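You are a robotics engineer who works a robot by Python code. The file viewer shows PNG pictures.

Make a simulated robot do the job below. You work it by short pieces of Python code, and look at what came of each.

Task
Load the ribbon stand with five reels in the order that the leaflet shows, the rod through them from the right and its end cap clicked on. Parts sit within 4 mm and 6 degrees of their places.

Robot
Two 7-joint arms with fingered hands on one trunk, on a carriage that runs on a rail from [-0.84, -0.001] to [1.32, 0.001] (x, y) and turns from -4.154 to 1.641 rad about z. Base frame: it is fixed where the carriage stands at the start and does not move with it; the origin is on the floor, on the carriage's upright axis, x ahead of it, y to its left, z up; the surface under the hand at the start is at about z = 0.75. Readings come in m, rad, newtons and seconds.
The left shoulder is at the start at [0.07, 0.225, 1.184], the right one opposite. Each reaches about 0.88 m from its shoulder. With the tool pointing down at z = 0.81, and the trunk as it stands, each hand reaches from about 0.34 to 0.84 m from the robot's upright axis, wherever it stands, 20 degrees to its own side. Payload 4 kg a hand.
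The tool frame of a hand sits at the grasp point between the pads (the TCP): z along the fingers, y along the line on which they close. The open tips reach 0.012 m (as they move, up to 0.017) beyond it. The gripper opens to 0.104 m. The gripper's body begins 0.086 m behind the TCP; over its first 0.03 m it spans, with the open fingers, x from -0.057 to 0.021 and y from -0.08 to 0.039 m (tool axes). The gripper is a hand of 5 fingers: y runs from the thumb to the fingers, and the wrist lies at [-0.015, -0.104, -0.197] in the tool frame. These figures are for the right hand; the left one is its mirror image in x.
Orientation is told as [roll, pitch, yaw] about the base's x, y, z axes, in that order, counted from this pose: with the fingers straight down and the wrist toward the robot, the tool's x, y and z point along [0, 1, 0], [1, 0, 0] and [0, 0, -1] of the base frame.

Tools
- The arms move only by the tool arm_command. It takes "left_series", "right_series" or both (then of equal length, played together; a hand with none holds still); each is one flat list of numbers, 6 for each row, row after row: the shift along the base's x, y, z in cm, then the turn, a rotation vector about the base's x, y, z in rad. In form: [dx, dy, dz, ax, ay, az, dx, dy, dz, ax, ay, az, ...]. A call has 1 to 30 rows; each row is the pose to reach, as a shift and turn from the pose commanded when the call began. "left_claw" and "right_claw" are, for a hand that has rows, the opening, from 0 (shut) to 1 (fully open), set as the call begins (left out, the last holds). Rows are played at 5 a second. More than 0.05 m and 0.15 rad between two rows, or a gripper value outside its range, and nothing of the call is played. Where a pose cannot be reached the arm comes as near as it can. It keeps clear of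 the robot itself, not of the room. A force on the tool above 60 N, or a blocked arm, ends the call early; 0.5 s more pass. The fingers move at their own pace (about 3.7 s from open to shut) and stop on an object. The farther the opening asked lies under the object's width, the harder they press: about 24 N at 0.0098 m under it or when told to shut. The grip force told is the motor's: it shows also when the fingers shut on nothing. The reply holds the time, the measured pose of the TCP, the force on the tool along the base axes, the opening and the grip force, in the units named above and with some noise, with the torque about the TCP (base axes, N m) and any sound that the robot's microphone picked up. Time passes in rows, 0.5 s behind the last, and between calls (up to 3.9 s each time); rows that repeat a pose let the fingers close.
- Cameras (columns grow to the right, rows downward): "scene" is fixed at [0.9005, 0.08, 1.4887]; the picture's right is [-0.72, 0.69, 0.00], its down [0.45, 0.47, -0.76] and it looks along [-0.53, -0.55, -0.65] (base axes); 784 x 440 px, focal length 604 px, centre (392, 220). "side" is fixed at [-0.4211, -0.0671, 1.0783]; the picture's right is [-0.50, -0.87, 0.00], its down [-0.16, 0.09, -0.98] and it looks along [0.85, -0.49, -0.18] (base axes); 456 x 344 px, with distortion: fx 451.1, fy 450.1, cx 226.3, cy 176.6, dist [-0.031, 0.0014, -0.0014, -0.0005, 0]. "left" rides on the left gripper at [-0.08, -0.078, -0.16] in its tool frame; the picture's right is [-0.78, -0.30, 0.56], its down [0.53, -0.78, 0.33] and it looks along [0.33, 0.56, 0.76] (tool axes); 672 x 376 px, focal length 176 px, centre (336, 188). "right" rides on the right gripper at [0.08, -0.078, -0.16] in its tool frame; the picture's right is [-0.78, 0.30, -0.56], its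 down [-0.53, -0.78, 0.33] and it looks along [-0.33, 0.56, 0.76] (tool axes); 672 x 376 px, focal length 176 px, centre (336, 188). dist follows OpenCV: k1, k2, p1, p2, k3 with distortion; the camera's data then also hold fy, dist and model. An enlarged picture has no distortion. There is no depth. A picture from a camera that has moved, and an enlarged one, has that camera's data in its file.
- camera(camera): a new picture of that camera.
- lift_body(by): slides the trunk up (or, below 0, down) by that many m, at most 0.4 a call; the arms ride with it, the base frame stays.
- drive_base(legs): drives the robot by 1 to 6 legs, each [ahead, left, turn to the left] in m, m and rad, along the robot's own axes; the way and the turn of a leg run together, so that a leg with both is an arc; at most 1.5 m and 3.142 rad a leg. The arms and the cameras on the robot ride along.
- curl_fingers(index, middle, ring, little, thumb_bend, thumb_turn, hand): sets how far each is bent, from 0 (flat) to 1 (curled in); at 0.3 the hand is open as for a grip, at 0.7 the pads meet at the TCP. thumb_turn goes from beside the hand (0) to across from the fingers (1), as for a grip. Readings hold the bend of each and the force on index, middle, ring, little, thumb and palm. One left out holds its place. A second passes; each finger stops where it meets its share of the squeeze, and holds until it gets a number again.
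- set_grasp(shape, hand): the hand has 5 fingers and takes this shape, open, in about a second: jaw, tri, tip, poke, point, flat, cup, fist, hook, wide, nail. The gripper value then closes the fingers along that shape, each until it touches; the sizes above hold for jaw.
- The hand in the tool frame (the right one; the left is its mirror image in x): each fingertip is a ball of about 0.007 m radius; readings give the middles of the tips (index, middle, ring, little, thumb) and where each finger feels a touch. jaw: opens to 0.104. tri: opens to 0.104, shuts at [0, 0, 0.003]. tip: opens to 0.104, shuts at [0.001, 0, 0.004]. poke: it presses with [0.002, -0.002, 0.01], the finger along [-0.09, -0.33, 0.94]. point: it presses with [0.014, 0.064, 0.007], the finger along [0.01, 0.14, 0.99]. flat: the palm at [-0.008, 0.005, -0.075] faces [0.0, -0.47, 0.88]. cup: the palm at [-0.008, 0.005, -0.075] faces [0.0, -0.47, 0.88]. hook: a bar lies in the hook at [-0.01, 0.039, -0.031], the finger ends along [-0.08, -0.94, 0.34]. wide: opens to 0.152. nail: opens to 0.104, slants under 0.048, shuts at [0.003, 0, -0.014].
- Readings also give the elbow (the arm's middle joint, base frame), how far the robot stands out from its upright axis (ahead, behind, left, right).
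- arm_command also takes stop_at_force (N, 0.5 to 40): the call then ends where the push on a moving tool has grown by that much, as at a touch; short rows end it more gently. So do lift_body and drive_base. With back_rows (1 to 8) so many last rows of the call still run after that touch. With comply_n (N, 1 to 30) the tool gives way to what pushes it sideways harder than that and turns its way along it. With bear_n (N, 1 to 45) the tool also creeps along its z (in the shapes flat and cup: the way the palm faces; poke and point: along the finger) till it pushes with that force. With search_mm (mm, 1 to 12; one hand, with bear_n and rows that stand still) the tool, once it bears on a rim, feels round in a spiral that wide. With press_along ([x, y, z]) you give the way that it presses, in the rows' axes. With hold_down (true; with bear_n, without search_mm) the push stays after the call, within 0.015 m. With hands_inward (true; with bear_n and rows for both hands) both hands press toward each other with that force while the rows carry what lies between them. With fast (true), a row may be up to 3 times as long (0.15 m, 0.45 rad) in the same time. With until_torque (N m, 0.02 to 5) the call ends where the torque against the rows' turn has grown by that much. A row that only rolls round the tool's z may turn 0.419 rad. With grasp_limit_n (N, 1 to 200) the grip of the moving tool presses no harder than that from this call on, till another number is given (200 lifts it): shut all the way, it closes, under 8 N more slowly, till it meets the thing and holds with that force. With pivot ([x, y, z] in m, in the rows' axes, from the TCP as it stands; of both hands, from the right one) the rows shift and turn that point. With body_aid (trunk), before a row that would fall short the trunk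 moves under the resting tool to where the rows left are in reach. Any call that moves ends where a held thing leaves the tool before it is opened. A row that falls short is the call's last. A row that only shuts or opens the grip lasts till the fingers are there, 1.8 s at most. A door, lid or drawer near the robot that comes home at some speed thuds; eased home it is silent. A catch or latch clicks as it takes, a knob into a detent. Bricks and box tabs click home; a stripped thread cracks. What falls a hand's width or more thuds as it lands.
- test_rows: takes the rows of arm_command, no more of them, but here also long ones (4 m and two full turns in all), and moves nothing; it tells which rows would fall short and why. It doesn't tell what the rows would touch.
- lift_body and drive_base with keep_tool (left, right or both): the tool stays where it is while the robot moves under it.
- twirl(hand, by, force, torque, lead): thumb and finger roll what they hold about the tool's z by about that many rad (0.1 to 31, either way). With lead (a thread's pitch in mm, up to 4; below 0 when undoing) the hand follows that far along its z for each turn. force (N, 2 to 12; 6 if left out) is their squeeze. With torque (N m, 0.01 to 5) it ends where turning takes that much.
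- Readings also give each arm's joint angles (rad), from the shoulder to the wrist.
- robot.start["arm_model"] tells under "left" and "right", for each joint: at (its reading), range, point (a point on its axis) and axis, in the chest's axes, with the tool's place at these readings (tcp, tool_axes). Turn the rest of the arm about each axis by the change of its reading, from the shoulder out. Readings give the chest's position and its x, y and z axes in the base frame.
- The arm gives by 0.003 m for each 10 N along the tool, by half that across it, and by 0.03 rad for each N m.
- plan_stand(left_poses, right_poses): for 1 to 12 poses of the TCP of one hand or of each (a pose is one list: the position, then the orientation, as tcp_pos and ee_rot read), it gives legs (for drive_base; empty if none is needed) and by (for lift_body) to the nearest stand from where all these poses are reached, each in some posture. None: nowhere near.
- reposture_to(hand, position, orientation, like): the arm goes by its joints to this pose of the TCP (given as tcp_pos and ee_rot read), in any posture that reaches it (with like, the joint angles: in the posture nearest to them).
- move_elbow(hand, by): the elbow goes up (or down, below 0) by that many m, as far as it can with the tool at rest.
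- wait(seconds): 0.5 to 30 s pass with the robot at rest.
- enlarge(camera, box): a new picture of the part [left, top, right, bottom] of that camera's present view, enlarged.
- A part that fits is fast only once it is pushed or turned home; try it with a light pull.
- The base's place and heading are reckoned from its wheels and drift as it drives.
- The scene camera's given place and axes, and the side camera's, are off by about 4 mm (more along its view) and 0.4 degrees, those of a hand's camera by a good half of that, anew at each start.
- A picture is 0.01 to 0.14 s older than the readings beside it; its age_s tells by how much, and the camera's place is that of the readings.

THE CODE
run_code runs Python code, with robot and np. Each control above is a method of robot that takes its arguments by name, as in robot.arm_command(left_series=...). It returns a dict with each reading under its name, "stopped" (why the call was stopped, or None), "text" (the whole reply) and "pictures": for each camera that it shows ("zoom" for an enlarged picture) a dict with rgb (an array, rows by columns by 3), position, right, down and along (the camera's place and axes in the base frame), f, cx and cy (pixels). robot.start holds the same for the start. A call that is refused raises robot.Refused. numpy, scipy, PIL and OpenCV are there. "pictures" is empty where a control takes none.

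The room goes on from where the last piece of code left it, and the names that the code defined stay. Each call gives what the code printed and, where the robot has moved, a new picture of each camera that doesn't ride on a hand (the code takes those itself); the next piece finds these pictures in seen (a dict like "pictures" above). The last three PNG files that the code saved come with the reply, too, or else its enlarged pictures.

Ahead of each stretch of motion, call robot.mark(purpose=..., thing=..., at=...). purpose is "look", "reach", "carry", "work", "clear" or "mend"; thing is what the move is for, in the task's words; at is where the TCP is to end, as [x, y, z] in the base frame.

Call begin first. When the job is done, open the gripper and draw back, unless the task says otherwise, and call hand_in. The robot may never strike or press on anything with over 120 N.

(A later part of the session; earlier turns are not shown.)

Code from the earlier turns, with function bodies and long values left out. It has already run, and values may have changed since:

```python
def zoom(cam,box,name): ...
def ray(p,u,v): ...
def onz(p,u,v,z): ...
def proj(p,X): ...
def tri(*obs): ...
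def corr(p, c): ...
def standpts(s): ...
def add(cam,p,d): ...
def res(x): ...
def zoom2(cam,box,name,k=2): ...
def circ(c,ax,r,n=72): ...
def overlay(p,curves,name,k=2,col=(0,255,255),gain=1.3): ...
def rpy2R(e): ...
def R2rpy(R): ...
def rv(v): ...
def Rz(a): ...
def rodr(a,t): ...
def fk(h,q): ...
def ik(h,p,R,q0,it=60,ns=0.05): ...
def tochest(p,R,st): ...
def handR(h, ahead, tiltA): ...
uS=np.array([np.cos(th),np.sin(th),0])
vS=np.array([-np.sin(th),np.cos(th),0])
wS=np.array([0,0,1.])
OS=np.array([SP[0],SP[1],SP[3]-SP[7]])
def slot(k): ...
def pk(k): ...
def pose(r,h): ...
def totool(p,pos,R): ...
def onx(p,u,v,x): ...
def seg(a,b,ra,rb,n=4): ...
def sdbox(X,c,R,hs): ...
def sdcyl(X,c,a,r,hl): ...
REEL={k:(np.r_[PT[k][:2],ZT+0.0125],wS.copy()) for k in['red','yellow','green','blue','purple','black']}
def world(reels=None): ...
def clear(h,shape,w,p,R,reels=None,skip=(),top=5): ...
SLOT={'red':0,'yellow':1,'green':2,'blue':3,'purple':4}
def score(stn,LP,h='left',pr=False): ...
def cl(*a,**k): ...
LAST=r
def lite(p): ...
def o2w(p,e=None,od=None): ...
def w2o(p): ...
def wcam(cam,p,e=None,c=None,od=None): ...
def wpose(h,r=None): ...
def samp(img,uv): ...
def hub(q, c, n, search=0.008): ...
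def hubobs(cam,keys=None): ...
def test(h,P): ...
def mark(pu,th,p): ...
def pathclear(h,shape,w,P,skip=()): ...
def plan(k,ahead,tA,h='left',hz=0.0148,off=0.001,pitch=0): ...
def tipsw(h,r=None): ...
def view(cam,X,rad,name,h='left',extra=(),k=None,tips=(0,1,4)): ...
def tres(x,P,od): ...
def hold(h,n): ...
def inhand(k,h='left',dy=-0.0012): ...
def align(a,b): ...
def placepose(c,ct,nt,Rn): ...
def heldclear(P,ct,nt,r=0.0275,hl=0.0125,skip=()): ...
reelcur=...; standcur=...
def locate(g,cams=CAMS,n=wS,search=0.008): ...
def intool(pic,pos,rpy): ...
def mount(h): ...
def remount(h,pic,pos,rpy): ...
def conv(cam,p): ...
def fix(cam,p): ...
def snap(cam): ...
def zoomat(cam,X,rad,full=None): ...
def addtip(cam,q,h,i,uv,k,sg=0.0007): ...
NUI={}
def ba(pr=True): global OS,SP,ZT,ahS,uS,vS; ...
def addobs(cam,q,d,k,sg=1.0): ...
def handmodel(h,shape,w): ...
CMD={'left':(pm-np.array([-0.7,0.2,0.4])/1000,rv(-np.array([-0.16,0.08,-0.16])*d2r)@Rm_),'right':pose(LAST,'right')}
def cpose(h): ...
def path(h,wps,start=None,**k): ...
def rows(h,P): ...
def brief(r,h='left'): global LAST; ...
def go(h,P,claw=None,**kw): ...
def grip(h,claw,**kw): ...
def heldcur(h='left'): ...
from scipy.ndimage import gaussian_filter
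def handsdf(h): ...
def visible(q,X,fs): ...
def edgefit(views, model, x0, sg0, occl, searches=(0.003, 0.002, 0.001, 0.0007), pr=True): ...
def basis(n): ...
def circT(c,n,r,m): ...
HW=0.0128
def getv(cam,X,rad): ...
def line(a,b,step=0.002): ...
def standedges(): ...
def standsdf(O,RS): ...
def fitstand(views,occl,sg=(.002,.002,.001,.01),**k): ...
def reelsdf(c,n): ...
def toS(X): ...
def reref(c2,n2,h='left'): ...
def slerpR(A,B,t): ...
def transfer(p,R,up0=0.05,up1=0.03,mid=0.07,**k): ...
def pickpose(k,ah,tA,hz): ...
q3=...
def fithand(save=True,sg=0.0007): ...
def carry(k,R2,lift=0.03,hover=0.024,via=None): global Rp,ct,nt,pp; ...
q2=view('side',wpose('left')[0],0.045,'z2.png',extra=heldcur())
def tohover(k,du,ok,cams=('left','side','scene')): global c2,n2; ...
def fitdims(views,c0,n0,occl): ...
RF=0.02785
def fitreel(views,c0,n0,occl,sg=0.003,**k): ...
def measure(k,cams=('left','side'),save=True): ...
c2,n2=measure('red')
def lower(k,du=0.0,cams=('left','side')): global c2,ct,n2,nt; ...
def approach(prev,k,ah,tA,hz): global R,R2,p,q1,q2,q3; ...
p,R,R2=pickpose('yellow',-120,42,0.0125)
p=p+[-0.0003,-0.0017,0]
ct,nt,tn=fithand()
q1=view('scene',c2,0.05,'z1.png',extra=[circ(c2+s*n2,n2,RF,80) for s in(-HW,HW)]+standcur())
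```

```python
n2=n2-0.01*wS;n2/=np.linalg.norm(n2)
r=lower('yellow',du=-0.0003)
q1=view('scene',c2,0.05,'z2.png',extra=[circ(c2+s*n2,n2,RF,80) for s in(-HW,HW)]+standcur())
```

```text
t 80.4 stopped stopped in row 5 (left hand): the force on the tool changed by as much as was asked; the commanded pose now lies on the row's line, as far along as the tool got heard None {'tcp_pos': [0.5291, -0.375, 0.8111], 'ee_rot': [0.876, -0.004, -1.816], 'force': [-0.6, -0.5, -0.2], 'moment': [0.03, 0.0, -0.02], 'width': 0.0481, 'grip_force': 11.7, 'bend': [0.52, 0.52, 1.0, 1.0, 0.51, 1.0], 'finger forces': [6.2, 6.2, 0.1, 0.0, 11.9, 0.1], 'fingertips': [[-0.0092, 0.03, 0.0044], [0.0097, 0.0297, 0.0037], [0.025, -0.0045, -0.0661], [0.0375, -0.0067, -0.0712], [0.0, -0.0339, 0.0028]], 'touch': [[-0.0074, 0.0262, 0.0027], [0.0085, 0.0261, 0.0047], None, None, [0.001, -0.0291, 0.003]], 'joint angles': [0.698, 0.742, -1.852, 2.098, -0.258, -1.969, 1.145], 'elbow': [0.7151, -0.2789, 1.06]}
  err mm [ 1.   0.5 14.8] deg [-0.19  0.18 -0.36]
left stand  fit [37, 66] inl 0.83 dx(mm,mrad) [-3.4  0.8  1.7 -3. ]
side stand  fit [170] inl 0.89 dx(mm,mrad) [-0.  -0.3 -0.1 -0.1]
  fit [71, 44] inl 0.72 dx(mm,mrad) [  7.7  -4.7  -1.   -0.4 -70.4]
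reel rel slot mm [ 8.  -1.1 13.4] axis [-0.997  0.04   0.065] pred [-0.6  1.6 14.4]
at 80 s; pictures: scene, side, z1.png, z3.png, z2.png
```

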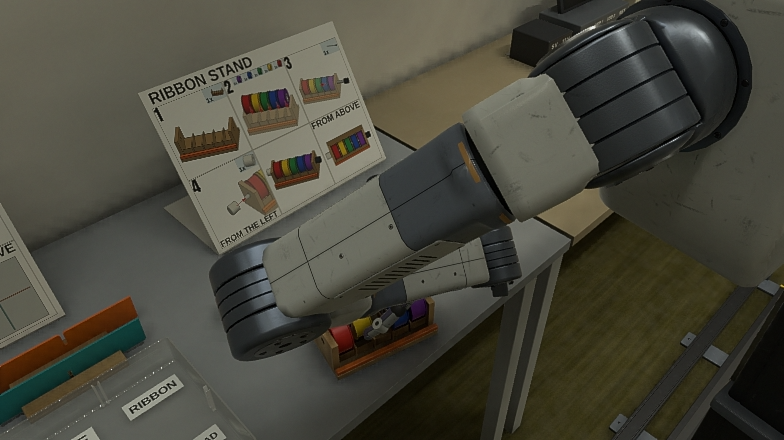

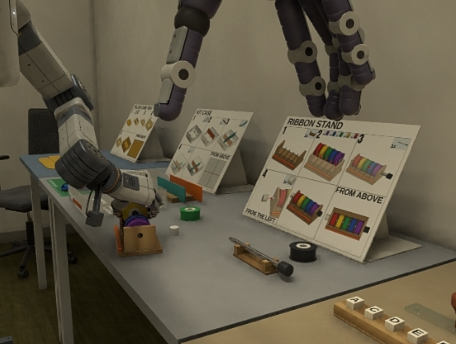

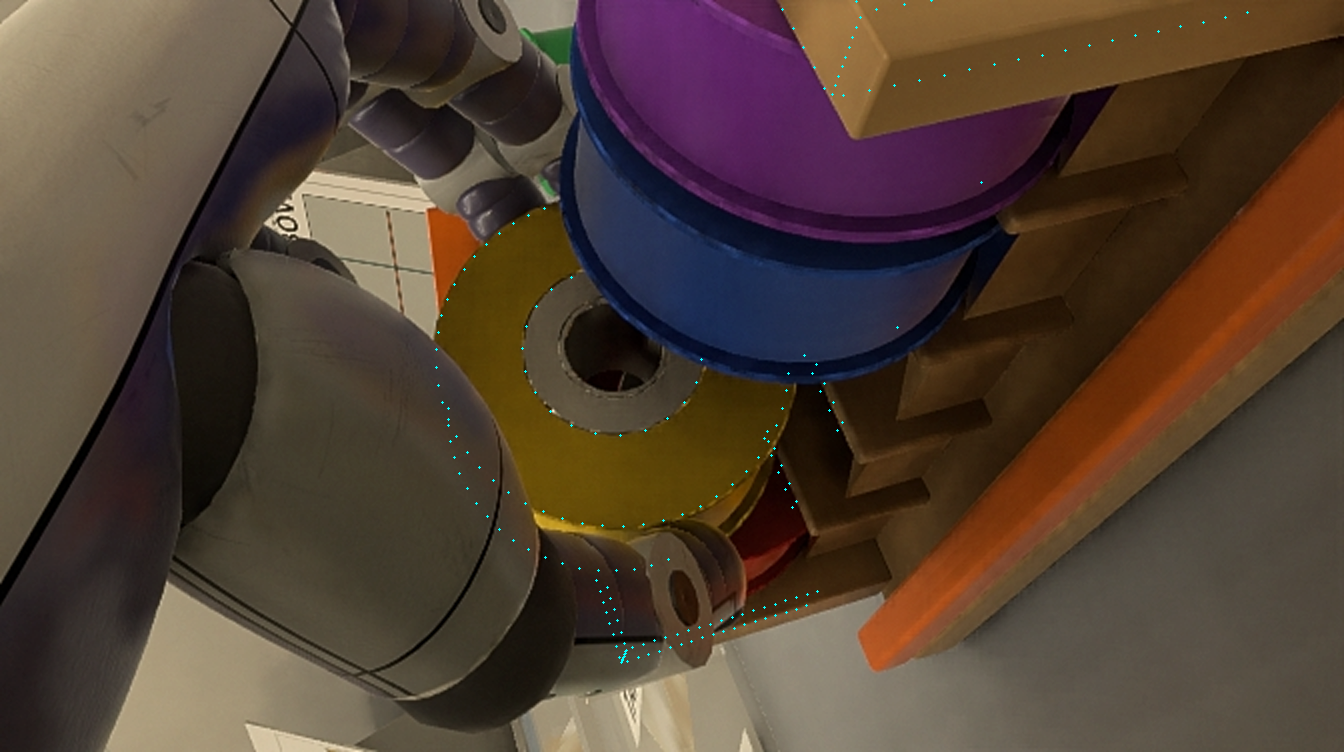

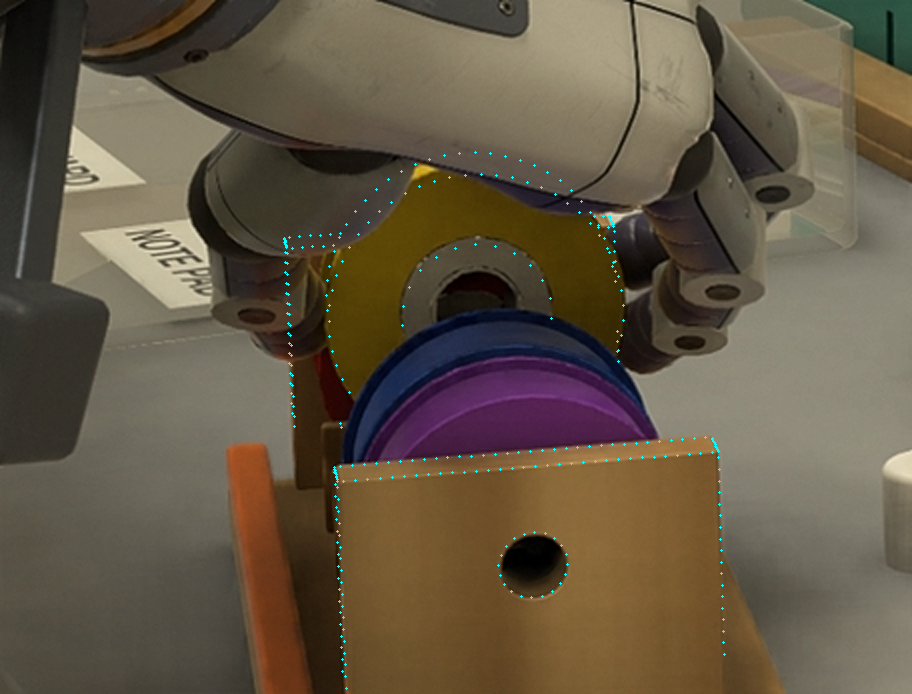

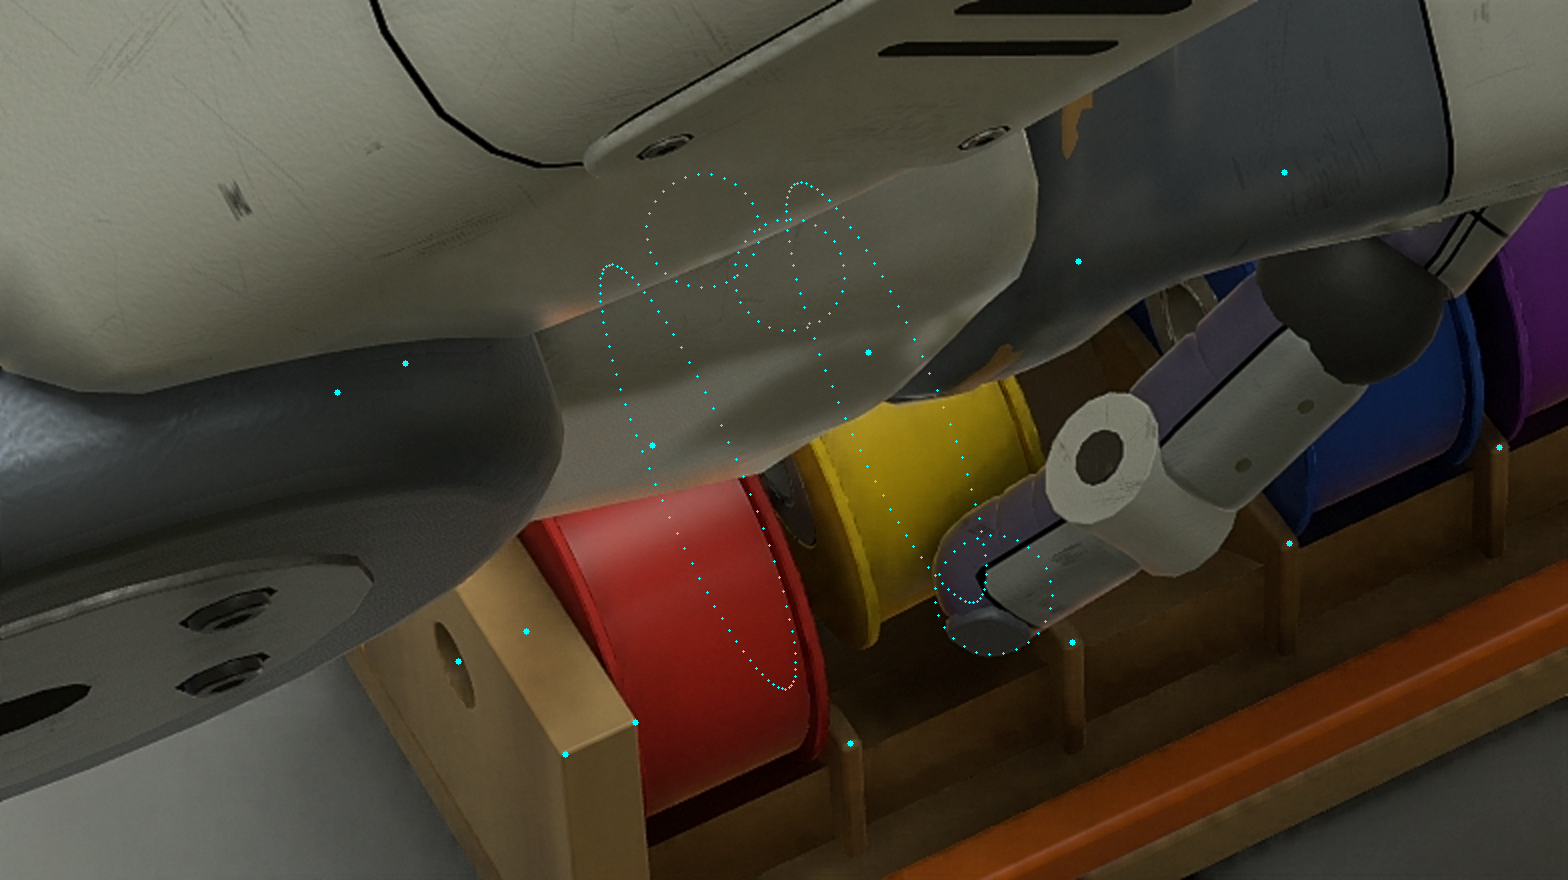

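```python
def armsdf(h):
    q=np.array(LAST[h+'_joint angles']);Ps=fk(h,q)[2];A=np.array(LAST['chest axes']).T;W=np.array([o2w(A@x+np.array(LAST['chest position'])) for x in Ps])
    return [(W[1],W[3],0.05),(W[3],W[3]+1e-4,0.062),(W[4],W[5],0.045),(W[5],W[6],0.055)]
def seenpast(q,X,caps):
    ok=np.ones(len(X),bool);d=q['position']-X;L=np.linalg.norm(d,axis=1);d/=L[:,None]
    for a,b,r in caps:
        for t in np.linspace(0,1,14):
            c=a+(b-a)*t-X;s=np.clip((c*d).sum(1),0,L);ok&=np.linalg.norm(c-s[:,None]*d,axis=1)>r
    return ok
_visible=visible
def visible(q,X,fs):
    ok=_visible(q,X,fs)
    if 'pid' not in q: ok&=seenpast(q,X,armsdf('left')+armsdf('right'))
    return ok
def edgescore(views,X,T,occl):
    tot=[]
    for q in views:
        if 'im' not in q:q['im']=[gaussian_filter(np.sqrt(q['rgb'][...,c].astype(float)),0.9) for c in range(3)]
        uv=proj(q,X);t=proj(q,X+1e-4*T)-uv;t/=np.linalg.norm(t,axis=1)[:,None]+1e-12;n=np.c_[-t[:,1],t[:,0]];ok=visible(q,X,occl)
        g=np.sqrt(sum((samp(c,uv+n)-samp(c,uv-n))**2 for c in q['im']));tot+=list(np.minimum(g[ok],1.5))
    return np.mean(tot)
p,R=wpose('left');c=p+R@ct;n=R@nt;hs_=handsdf('left');oth=[reelsdf(*v) for v in REEL.values()];RS=np.c_[uS,vS,wS]
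qL=getv('left',c,0.055);qW=getv('left',OS-0.08*uS+0.01*vS,0.04)
for w in(qL,qW): w['position']=w['position']-RS@[0.001,0.001,0]
x,E=fitstand([qW],oth,sg=(.002,.002,.002,.001),searches=(0.004,0.003,0.002,0.001,0.0007))
for w in(qL,qW): w['position']=w['position']-RS@x[:3]
qS=getv('side',c,0.05);qC=getv('scene',c,0.05);best=[]
for t in(-0.2,-0.1,0,0.1,0.2):
    c3,n3=fitreel([qL,qS,qC],c,rv(vS*t)@n,[hs_,standsdf(OS,RS)]+oth,sg=0.001,searches=(0.002,0.0012,0.0007),pr=False)
    L=[circT(c3+s*n3,n3,r_,m) for s in(-HW,HW) for r_,m in((RF,70),(.01397,50))]
    sc=edgescore([qL,qS,qC],np.vstack([l[0] for l in L]),np.vstack([l[1] for l in L]),[hs_,standsdf(OS,RS),lambda X:sdcyl(X,c3,n3,0.0272,HW)]+oth)
    print(t,round(sc,3),((toS(c3)-toS(slot(1)))*1000).round(1),RS.T@n3);best.append((sc,c3,n3))
_,c2,n2=max(best,key=lambda b:b[0])
for i,q in enumerate((qL,qS,qC)): overlay(q,[circ(c2+s*n2,n2,r_,60) for s in(-HW,HW) for r_ in(RF,.014)]+standcur(),'z%d.png'%(i+1))
```

```text
fit [157] inl 0.8 dx(mm,mrad) [ 0.5  1.2 -1.4  6.5]
-0.2 0.61 [-2.8 -0.1 12.9] [-0.9916  0.088  -0.0943]
-0.1 0.586 [-2.3  0.3 13.6] [-0.988   0.069  -0.1379]
0 0.496 [ 0.6  0.9 11.8] [-0.9987 -0.0224  0.045 ]
0.1 1.201 [-0.2 -0.2 15.9] [-0.9924 -0.0083  0.123 ]
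0.2 1.314 [-1.5 -0.5 15.9] [-0.9879  0.0274  0.153 ]
at 80 s; pictures: z1.png, z2.png, z3.png
```

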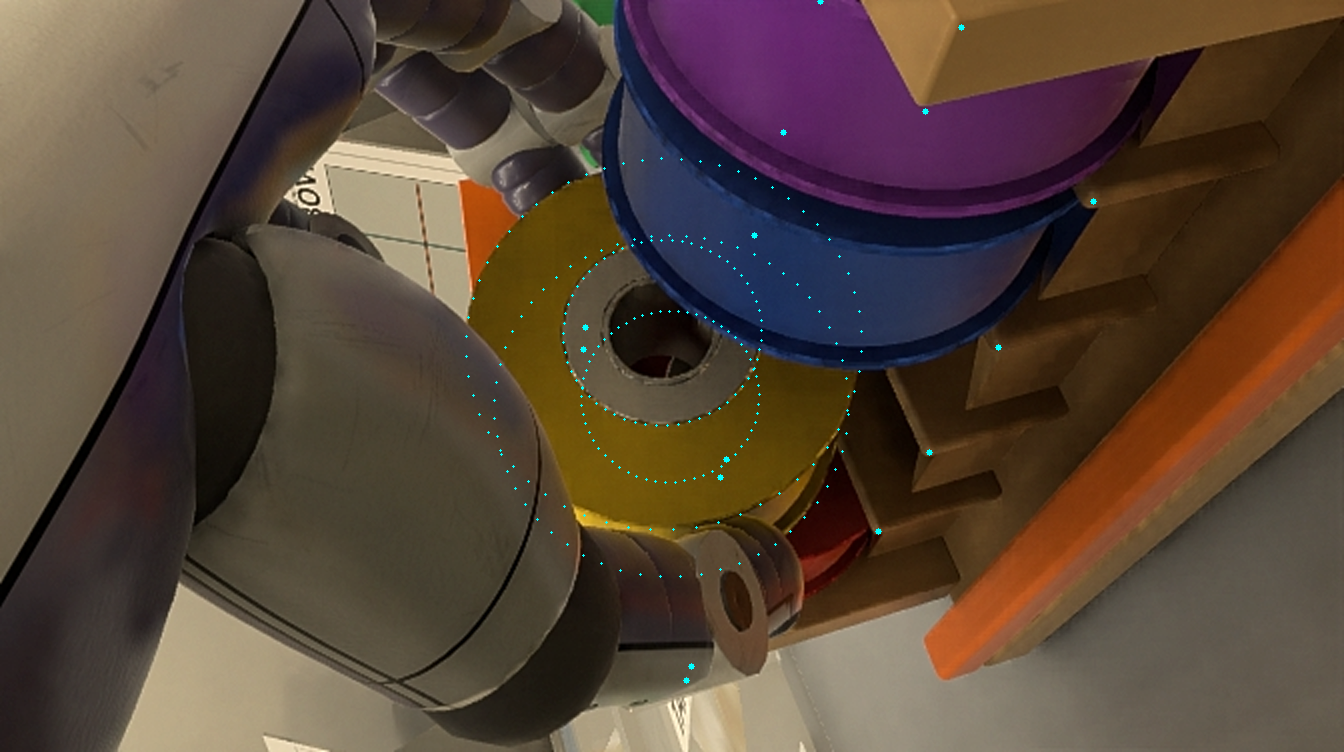

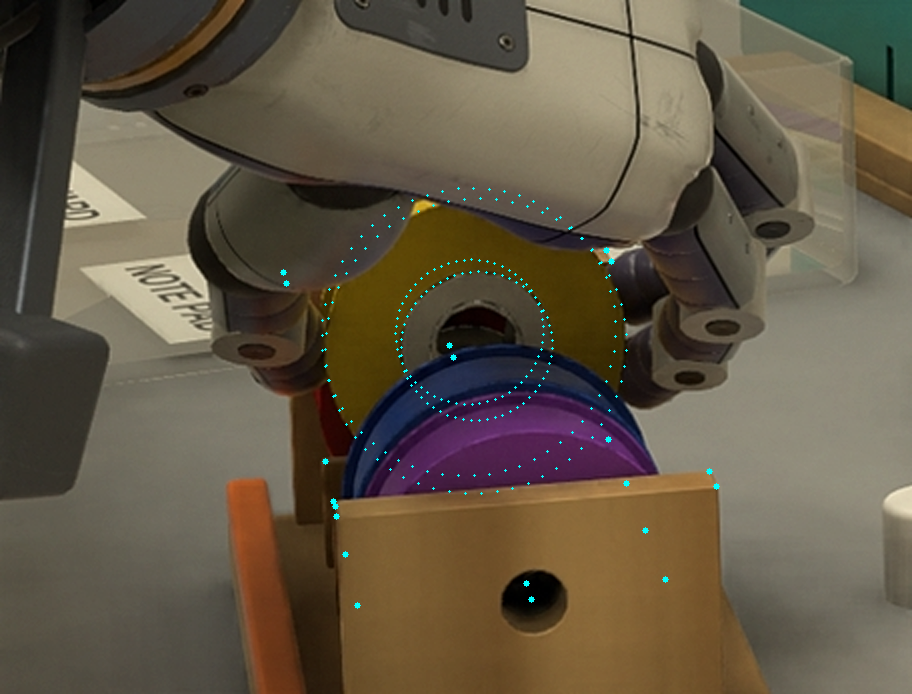

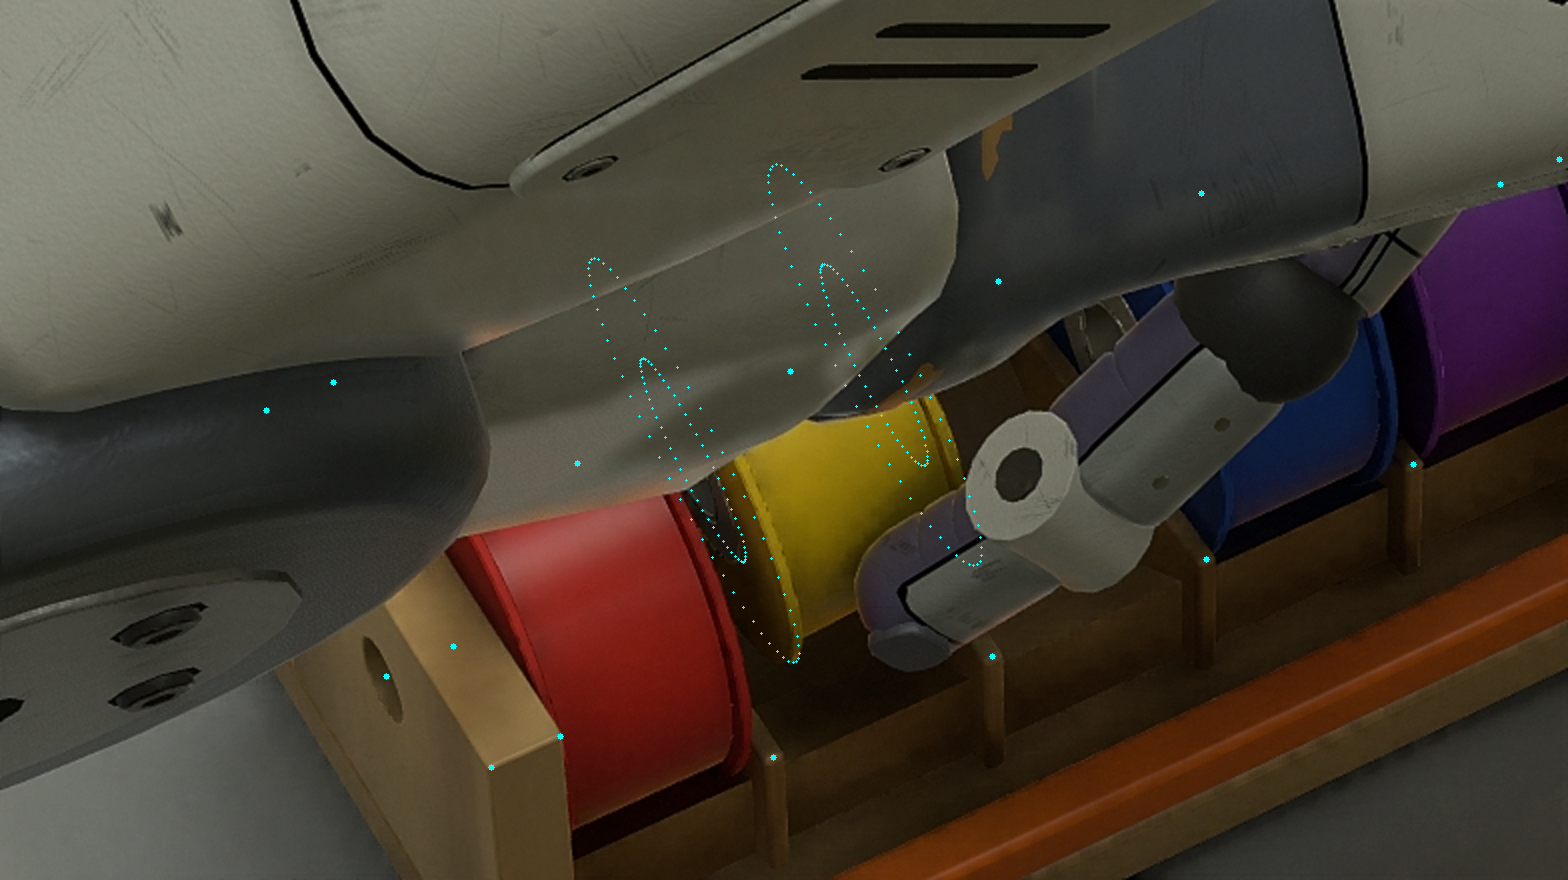

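```python
def fitcam(views,occl,sg=(.002,.002,.002),**k):
    E,T=standedges();RS=np.c_[uS,vS,wS]
    def model(x): O=OS+RS@x;return E@RS.T+O,T@RS.T,standsdf(O,RS)
    x=edgefit(views,model,np.zeros(3),np.array(sg),occl,**k)
    for w in views: w['position']=w['position']-RS@x
    return x
fitcam([qL,qW],[hs_,reelsdf(c2,n2)]+oth,searches=(0.002,0.001,0.0006,0.0004))
fitcam([qC],[hs_,reelsdf(c2,n2)]+oth,sg=(.0005,)*3,searches=(0.001,0.0006))
fitcam([qS],[hs_,reelsdf(c2,n2)]+oth,sg=(.0002,.0005,.0005),searches=(0.001,0.0006))
c2,n2=fitreel([qL,qS,qC],c2,n2,[hs_,standsdf(OS,RS)]+oth,searches=(0.0015,0.001,0.0006))
print(((toS(c2)-toS(slot(1)))*1000).round(1),RS.T@n2)
for i,q in enumerate((qL,qC)): overlay(q,[circ(c2+s*n2,n2,r_,60) for s in(-HW,HW) for r_ in(RF,.014)]+standcur(),'z%d.png'%(i+1))
ct2,nt2=reref(c2,n2);print(ct,nt,ct2,nt2)
pp,Rp=placepose(slot(1),ct2,nt2,wpose('left')[1])
for dz in(0,0.003,0.006): print(dz,cl('left','tri',0.049,pp+[0,0,dz],Rp))
test('left',[(pp+[0,0,0.021],Rp),(pp,Rp)])
```

```text
fit [75, 157] inl 0.8 dx(mm,mrad) [ 0.3 -0.8 -0.1]
  fit [81] inl 0.82 dx(mm,mrad) [0.1 0.1 0.2]
  fit [162] inl 0.92 dx(mm,mrad) [-0.  -0.2 -0.2]
  fit [84, 65, 19] inl 0.92 dx(mm,mrad) [ 0.9  0.3  0.5 11.8 39.6]
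[-0.8 -0.  16.4] [-0.9934  0.015   0.114 ]
[ 0.0003 -0.0013  0.0036] [-0.6346  0.0063 -0.7728] [0.0017 0.0003 0.0022] [-0.5485 -0.0081 -0.8361]
0 [(-0.1, 'blue', 'thumb'), (1.3, 'purple', 'palm'), (1.5, 'div', 'idxtip'), (6.9, 'red', 'midtip'), (10.6, 'base', 'idxtip')]
0.003 [(1.7, 'blue', 'idx'), (3.4, 'div', 'idxtip'), (3.9, 'purple', 'palm'), (7.1, 'red', 'midtip'), (13.6, 'base', 'idxtip')]
0.006 [(3.0, 'blue', 'idx'), (5.7, 'div', 'idxtip'), (6.6, 'purple', 'palm'), (7.4, 'red', 'midtip'), (16.6, 'base', 'idxtip')]
2 rows: every row is in reach
left fingertips at the last pose, as now bent (base frame): [[0.521, -0.404, 0.787], [0.531, -0.406, 0.802], [0.49, -0.362, 0.853], [0.492, -0.36, 0.866], [0.539, -0.342, 0.795]]
at 80 s; pictures: scene, side, z1.png, z2.png
```

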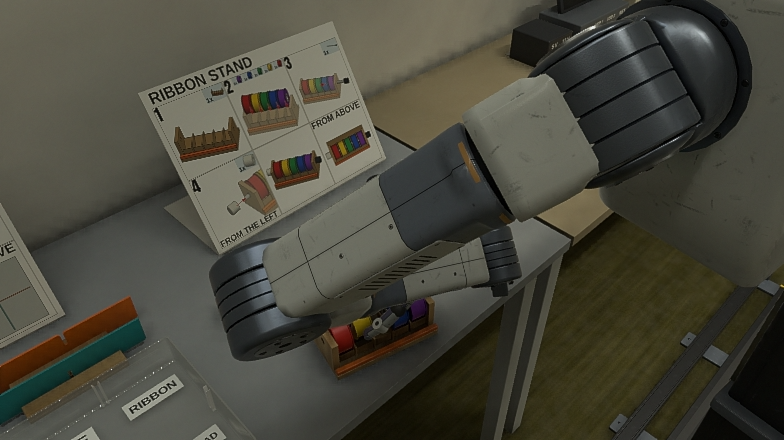

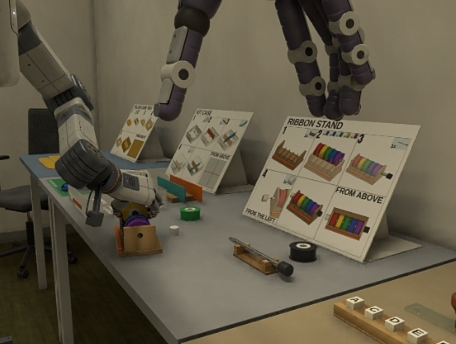

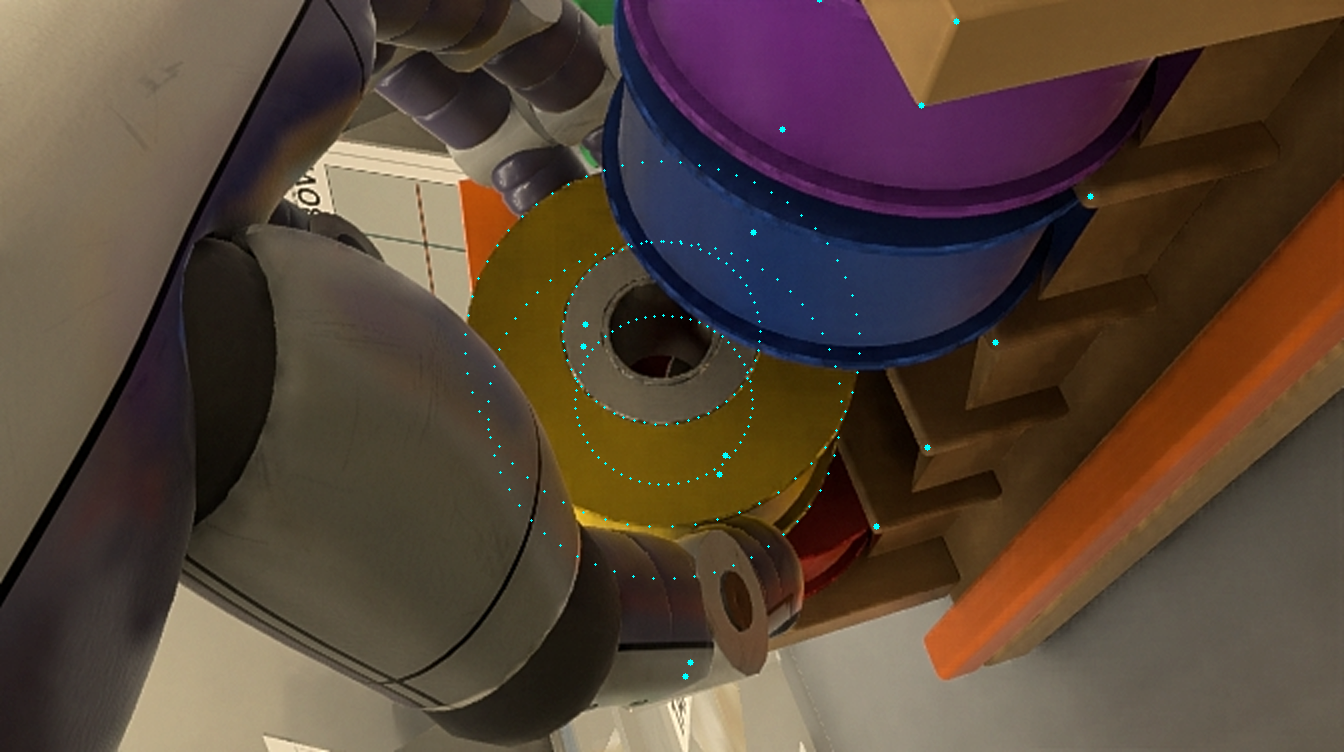

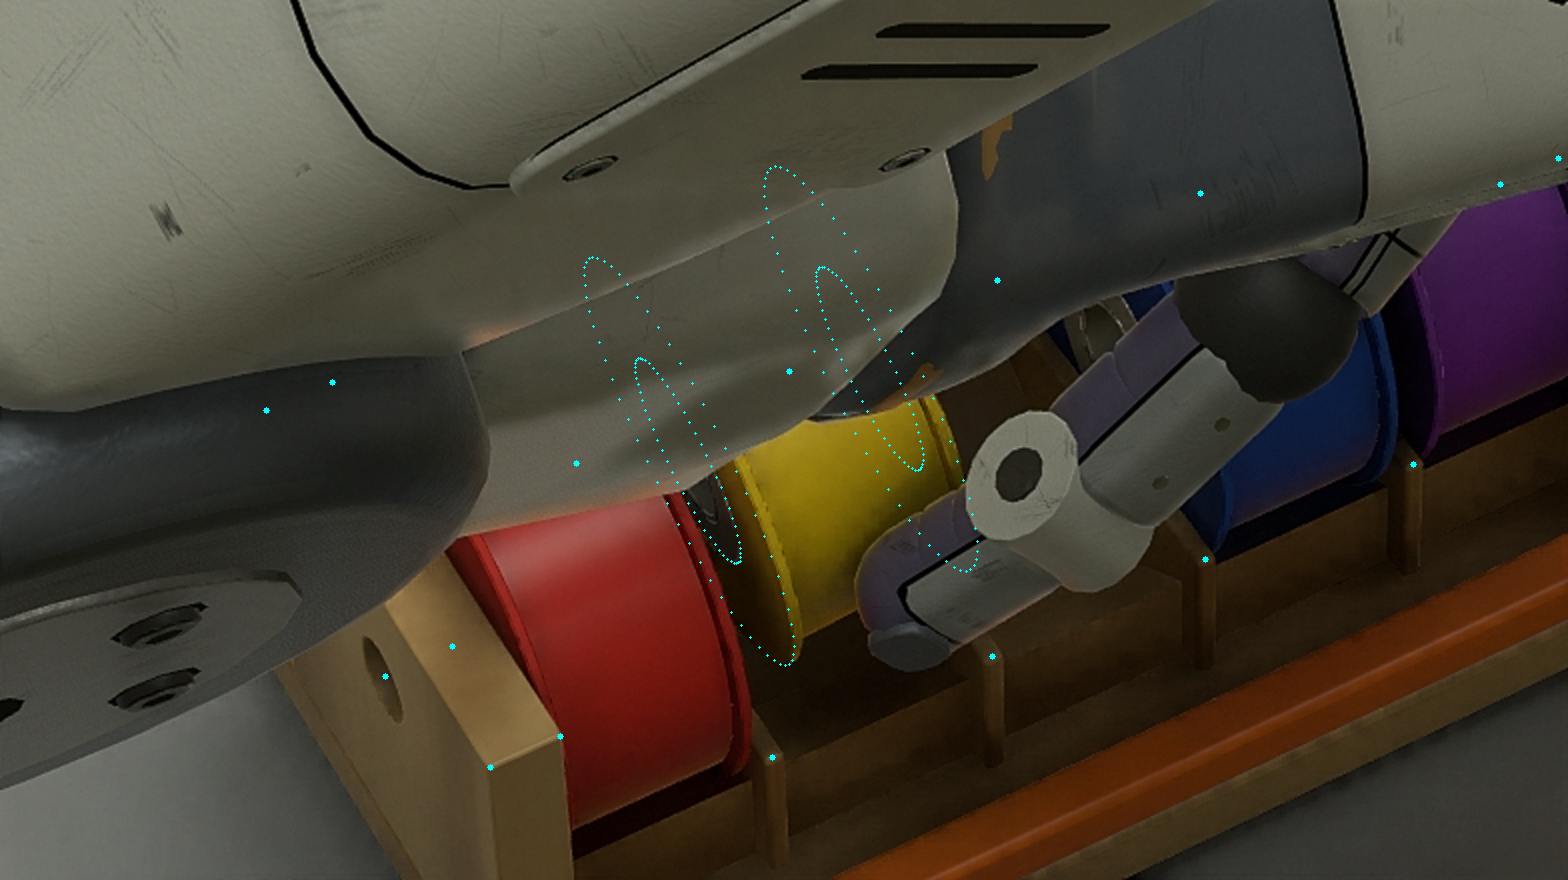

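```python
def measure(k,cams=('left','side','scene'),save=True):
    p,R=wpose('left');c=p+R@ct;n=R@nt;hs_=handsdf('left');oth=[reelsdf(*v) for v in REEL.values()];RS=np.c_[uS,vS,wS];V=[];oc=[hs_,reelsdf(c,n)]+oth
    for cam in cams:
        q=getv(cam,c-[0,0,0.005],0.055)
        if cam=='left':
            w=getv(cam,OS-0.08*uS+0.01*vS,0.04)
            for z in(q,w): z['position']=z['position']-0.001*uS
            x=fitcam([w],oth,searches=(0.003,0.002,0.001));q['position']=q['position']-RS@x
            fitcam([q,w],oc,searches=(0.001,0.0006,0.0004))
        else: fitcam([q],oc,sg=(.0002,.0003,.0003),searches=(0.0007,))
        V.append(q)
    best=[]
    for t,d in((0,0),(0.04,0),(-0.04,0),(0,0.001),(0,-0.001)):
        c3,n3=fitreel(V,c+d*uS,rv(vS*t)@n,[hs_,standsdf(OS,RS)]+oth,searches=(0.002,0.0012,0.0007),pr=False)
        L=[circT(c3+s*n3,n3,r_,m) for s in(-HW,HW) for r_,m in((RF,70),(.01397,50))]
        sc=edgescore(V,np.vstack([l[0] for l in L]),np.vstack([l[1] for l in L]),[hs_,standsdf(OS,RS),lambda X:sdcyl(X,c3,n3,0.0272,HW)]+oth)
        print('  ',round(sc,3),((toS(c3)-toS(slot(SLOT[k])))*1000).round(1),(RS.T@n3).round(3));best.append((sc,c3,n3))
    _,c2,n2=max(best,key=lambda b:b[0]);print('pred',((toS(c)-toS(slot(SLOT[k])))*1000).round(1),(RS.T@n).round(3))
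    for i,q in enumerate(V): overlay(q,[circ(c2+s*n2,n2,r_,60) for s in(-HW,HW) for r_ in(RF,.014)]+standcur(),'z%d.png'%(i+1))
    return c2,n2
n2=n2+0.008*wS;n2/=np.linalg.norm(n2);ct,nt=reref(c2-0.0002*uS,n2)
pp,Rp=placepose(slot(1),ct,nt,wpose('left')[1])
CMD['left']=(CMD['left'][0]-np.array([0.001,0.0005,0]),CMD['left'][1])
mark('mend','yellow reel',pp);pc,Rc=cpose('left')
r=go('left',[(pc+[0,0,0.004],Rc)]+path('left',[(pp+[-0.0005,-0.0003,0.0215],Rp)],start=(pc+[0,0,0.004],Rc),va=0.06))
c2,n2=measure('yellow')
```

```text
t 81.6 stopped None heard None {'tcp_pos': [0.5287, -0.3751, 0.8188], 'ee_rot': [1.001, -0.001, -1.799], 'force': [0.3, 0.9, -0.8], 'moment': [-0.02, 0.0, -0.01], 'width': 0.0481, 'grip_force': 12.2, 'bend': [0.52, 0.52, 1.0, 1.0, 0.51, 1.0], 'finger forces': [6.3, 6.2, 0.0, 0.0, 11.9, 0.0], 'fingertips': [[-0.0092, 0.03, 0.0044], [0.0097, 0.0297, 0.0037], [0.025, -0.0045, -0.0661], [0.0375, -0.0067, -0.0712], [0.0, -0.0339, 0.0028]], 'touch': [[-0.0072, 0.0265, 0.0035], [0.0086, 0.0261, 0.0053], None, None, [0.0003, -0.0294, 0.0028]], 'joint angles': [0.422, 0.707, -1.55, 2.044, -0.511, -1.997, 0.852], 'elbow': [0.7075, -0.2249, 1.0244]}
  err mm [-0.8  0.4  2.9] deg [ 0.14 -0.2   0.14]
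  fit [155] inl 0.73 dx(mm,mrad) [-0.9  0.2 -0.4]
  fit [103, 156] inl 0.77 dx(mm,mrad) [-0.2  0.2  0.1]
  fit [167] inl 0.88 dx(mm,mrad) [-0.  -0.2 -0.1]
  fit [0] inl 1.0 dx(mm,mrad) [0. 0. 0.]
   1.427 [ 1.2  0.8 24. ] [-0.998 -0.003 -0.057]
   1.436 [ 1.2  0.9 24.1] [-0.998 -0.004 -0.062]
   1.423 [ 1.2  0.8 23.9] [-0.999 -0.002 -0.05 ]
   1.407 [ 1.   1.  23.6] [-1.    -0.013 -0.023]
   1.333 [ 0.7 -0.4 23.2] [-0.996  0.094  0.006]
pred [-1.3 -0.2 24.4] [-1.    -0.002 -0.003]
at 82 s; pictures: scene, side, z1.png, z2.png, z3.png
```

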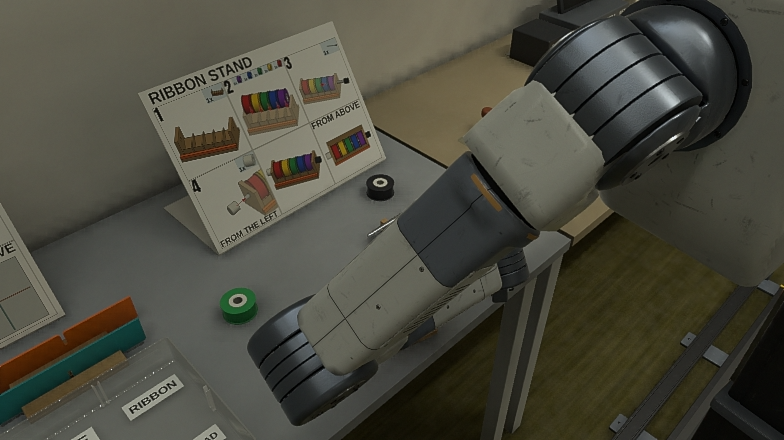

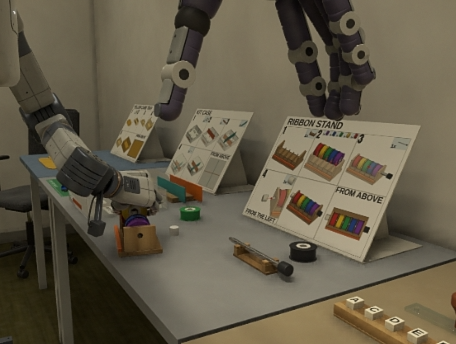

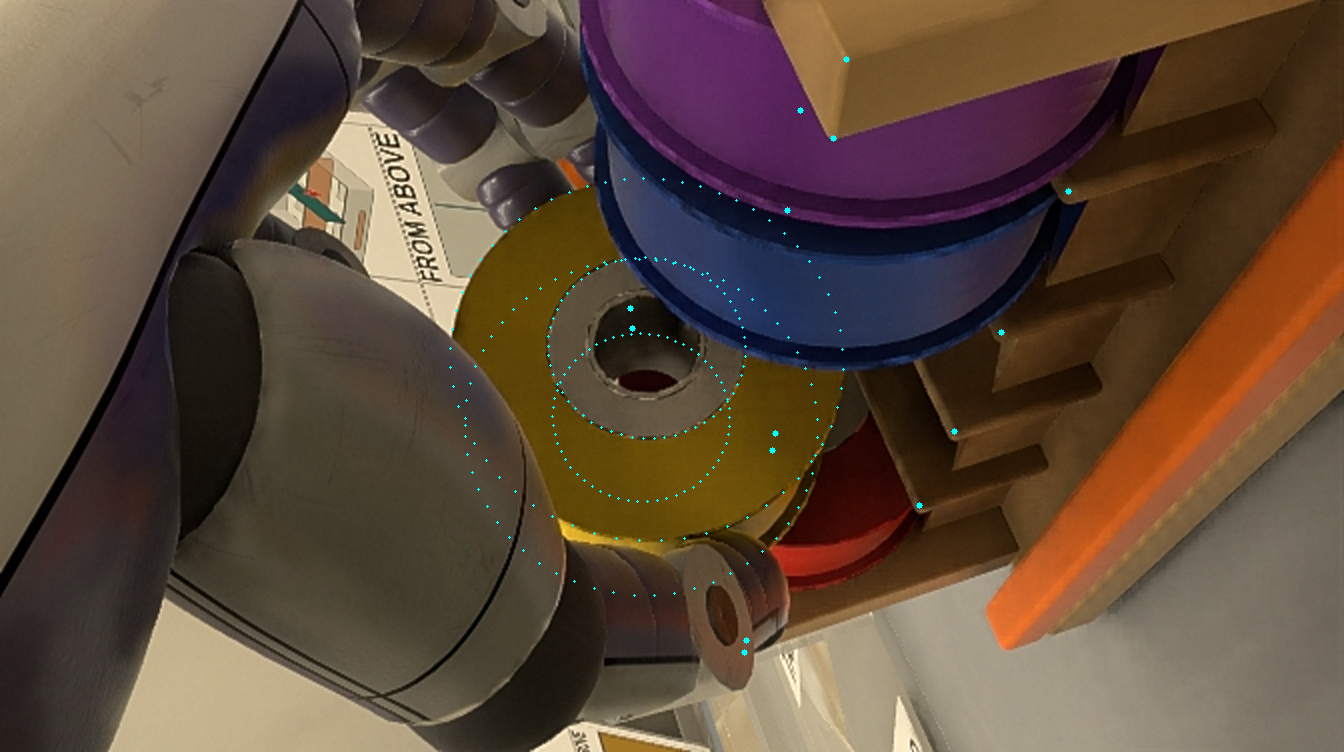

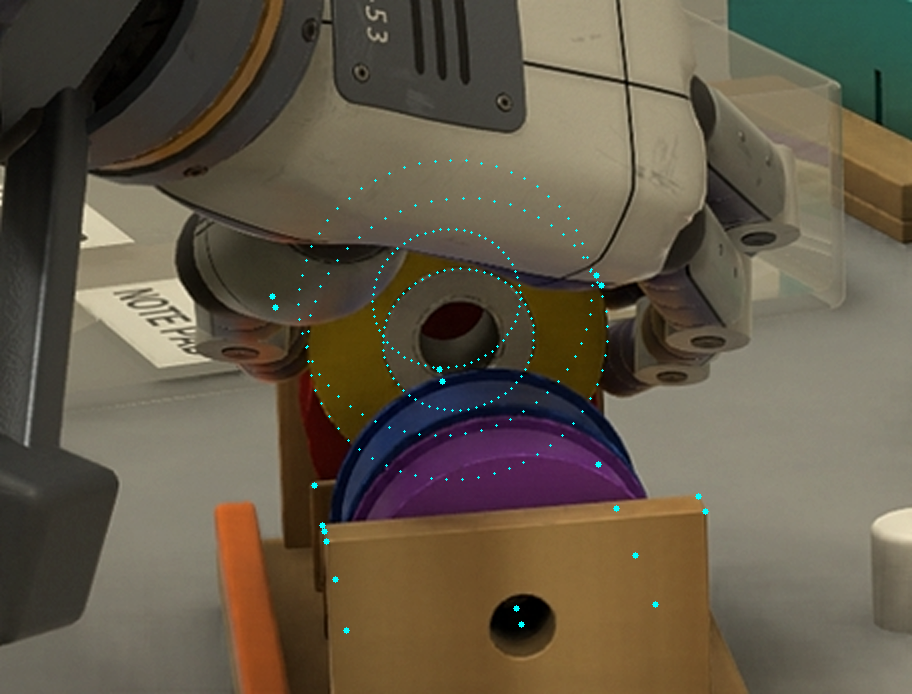

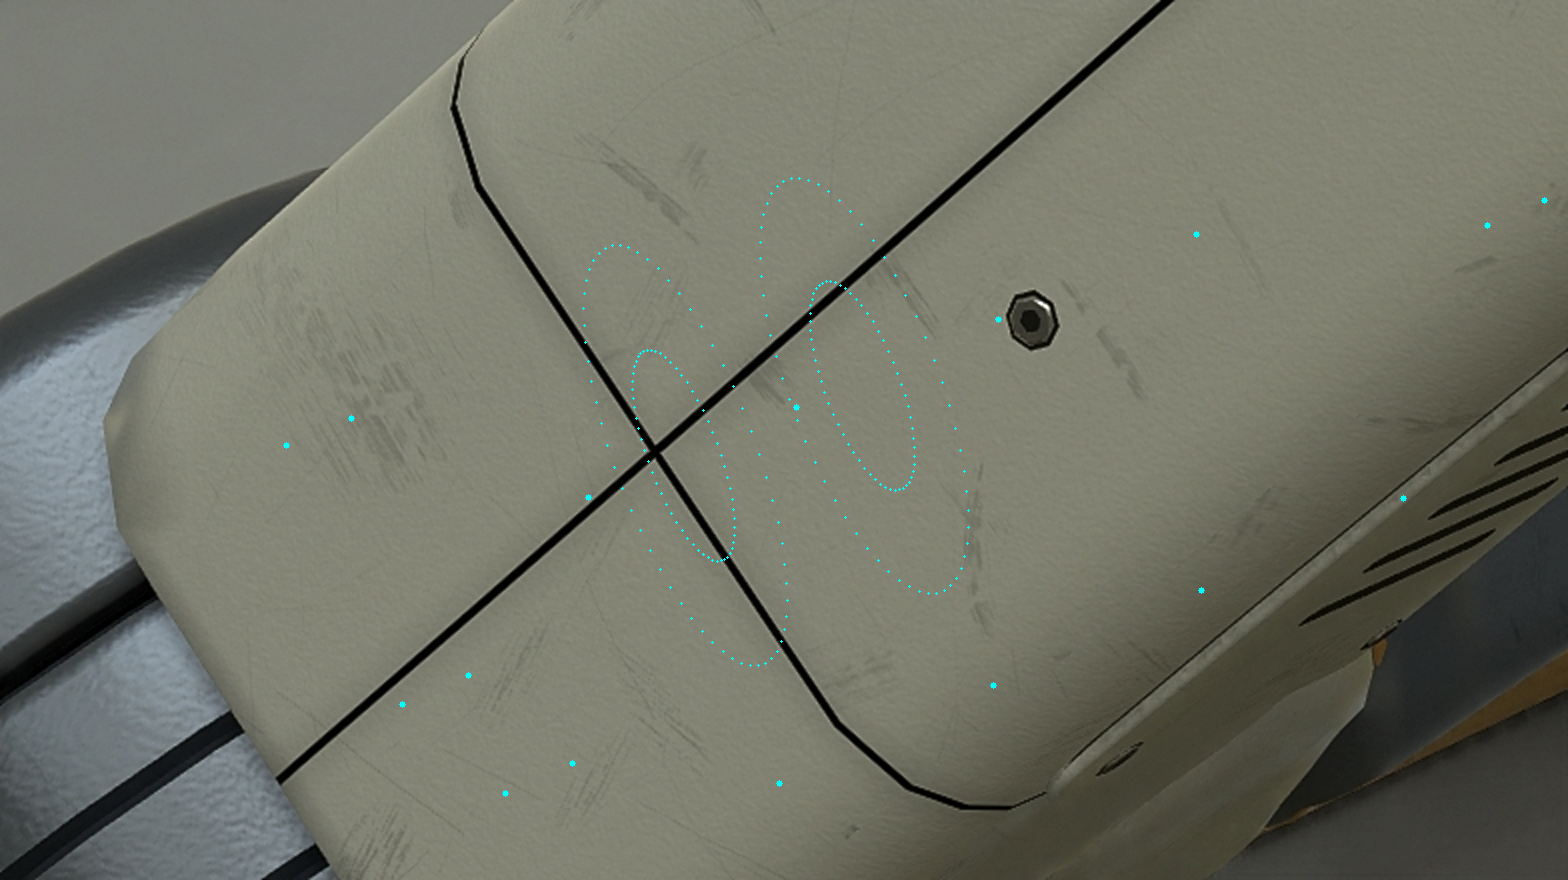

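```python
RH=0.00725
def reelmodel(c,n):
    L=[circT(c+s*n,n,r,m) for s in(-HW,HW) for r,m in((RF,70),(.01397,50),(RH,70))]
    own=lambda X:np.maximum(np.minimum(sdcyl(X,c,n,0.0259,HW),np.minimum(sdcyl(X,c+0.012*n,n,RF-0.0001,0.0008),sdcyl(X,c-0.012*n,n,RF-0.0001,0.0008))),-sdcyl(X,c,n,RH-0.0001,0.05))
    return np.vstack([l[0] for l in L]),np.vstack([l[1] for l in L]),own
def fitreel(views,c0,n0,occl,sg=0.003,**k):
    a,b=basis(n0)
    def un(x): n=n0+x[3]*a+x[4]*b;return c0+x[:3],n/np.linalg.norm(n)
    return un(edgefit(views,lambda x:reelmodel(*un(x)),np.zeros(5),np.r_[[sg]*3,.1,.1],occl,**k))
def measure(k,cams=('left','side'),save=True):
    global VV
    p,R=wpose('left');c=p+R@ct;n=R@nt;hs_=handsdf('left');oth=[reelsdf(*v) for v in REEL.values()];RS=np.c_[uS,vS,wS];V=[];oc=[hs_,reelsdf(c,n)]+oth
    for cam in cams:
        q=getv(cam,c-[0,0,0.005],0.055);z=getv(cam,c,0.033)
        if cam=='left':
            w=getv(cam,OS-0.08*uS+0.01*vS,0.04)
            for y in(q,w): y['position']=y['position']-0.0005*uS
            x=fitcam([w],oth,searches=(0.003,0.002,0.001));q['position']=q['position']-RS@x
            fitcam([q,w],oc,searches=(0.001,0.0006,0.0004))
        else: fitcam([q],oc,sg=(.0002,.0003,.0003),searches=(0.0007,))
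        z['position']=q['position'];V.append(z)
    best=[];VV=V;sgn=np.sign(n@(V[0]['position']-c))
    for t,d in((0,0),(0.04,0),(-0.04,0),(-0.08,0),(0,0.0015),(0,-0.0015),(-0.04,0.0015)):
        n1=rv(vS*t)@n
        c3,n3=fitreel(V,c+d*uS+sgn*HW*(n-n1),n1,[hs_,standsdf(OS,RS)]+oth,searches=(0.002,0.0012,0.0007,0.0004),pr=False)
        X,T,own=reelmodel(c3,n3);sc=edgescore(V,X,T,[hs_,standsdf(OS,RS),own]+oth)
        print('  ',round(sc,3),((toS(c3)-toS(slot(SLOT[k])))*1000).round(1),(RS.T@n3).round(3));best.append((sc,c3,n3))
    _,c2,n2=max(best,key=lambda b:b[0]);print('pred',((toS(c)-toS(slot(SLOT[k])))*1000).round(1),(RS.T@n).round(3))
    X,T,own=reelmodel(c2,n2)
    for i,q in enumerate(V): overlay(q,[X[visible(q,X,[own]+oth)]]+standcur(),'z%d.png'%(i+1),k=2 if 'pid' in q else 3,gain=2.0)
    return c2,n2
c2,n2=measure('yellow')
```

```text
fit [155] inl 0.73 dx(mm,mrad) [-0.4  0.2 -0.4]
  fit [103, 156] inl 0.77 dx(mm,mrad) [-0.2  0.2  0.1]
  fit [167] inl 0.88 dx(mm,mrad) [-0.  -0.2 -0.1]
   1.421 [ 1.   1.  23.7] [-1.    -0.007 -0.023]
   1.421 [ 1.   0.9 23.7] [-1.    -0.007 -0.024]
   1.421 [ 1.   1.  23.7] [-1.    -0.007 -0.023]
   1.421 [ 1.   0.9 23.7] [-1.    -0.007 -0.023]
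   1.42 [ 1.   0.9 23.7] [-1.    -0.007 -0.023]
   1.42 [ 0.9  0.9 23.7] [-1.    -0.007 -0.023]
   1.42 [ 1.   0.9 23.7] [-1.    -0.007 -0.023]
pred [-1.3 -0.2 24.4] [-1.    -0.002 -0.003]
at 82 s; pictures: z1.png, z2.png
```

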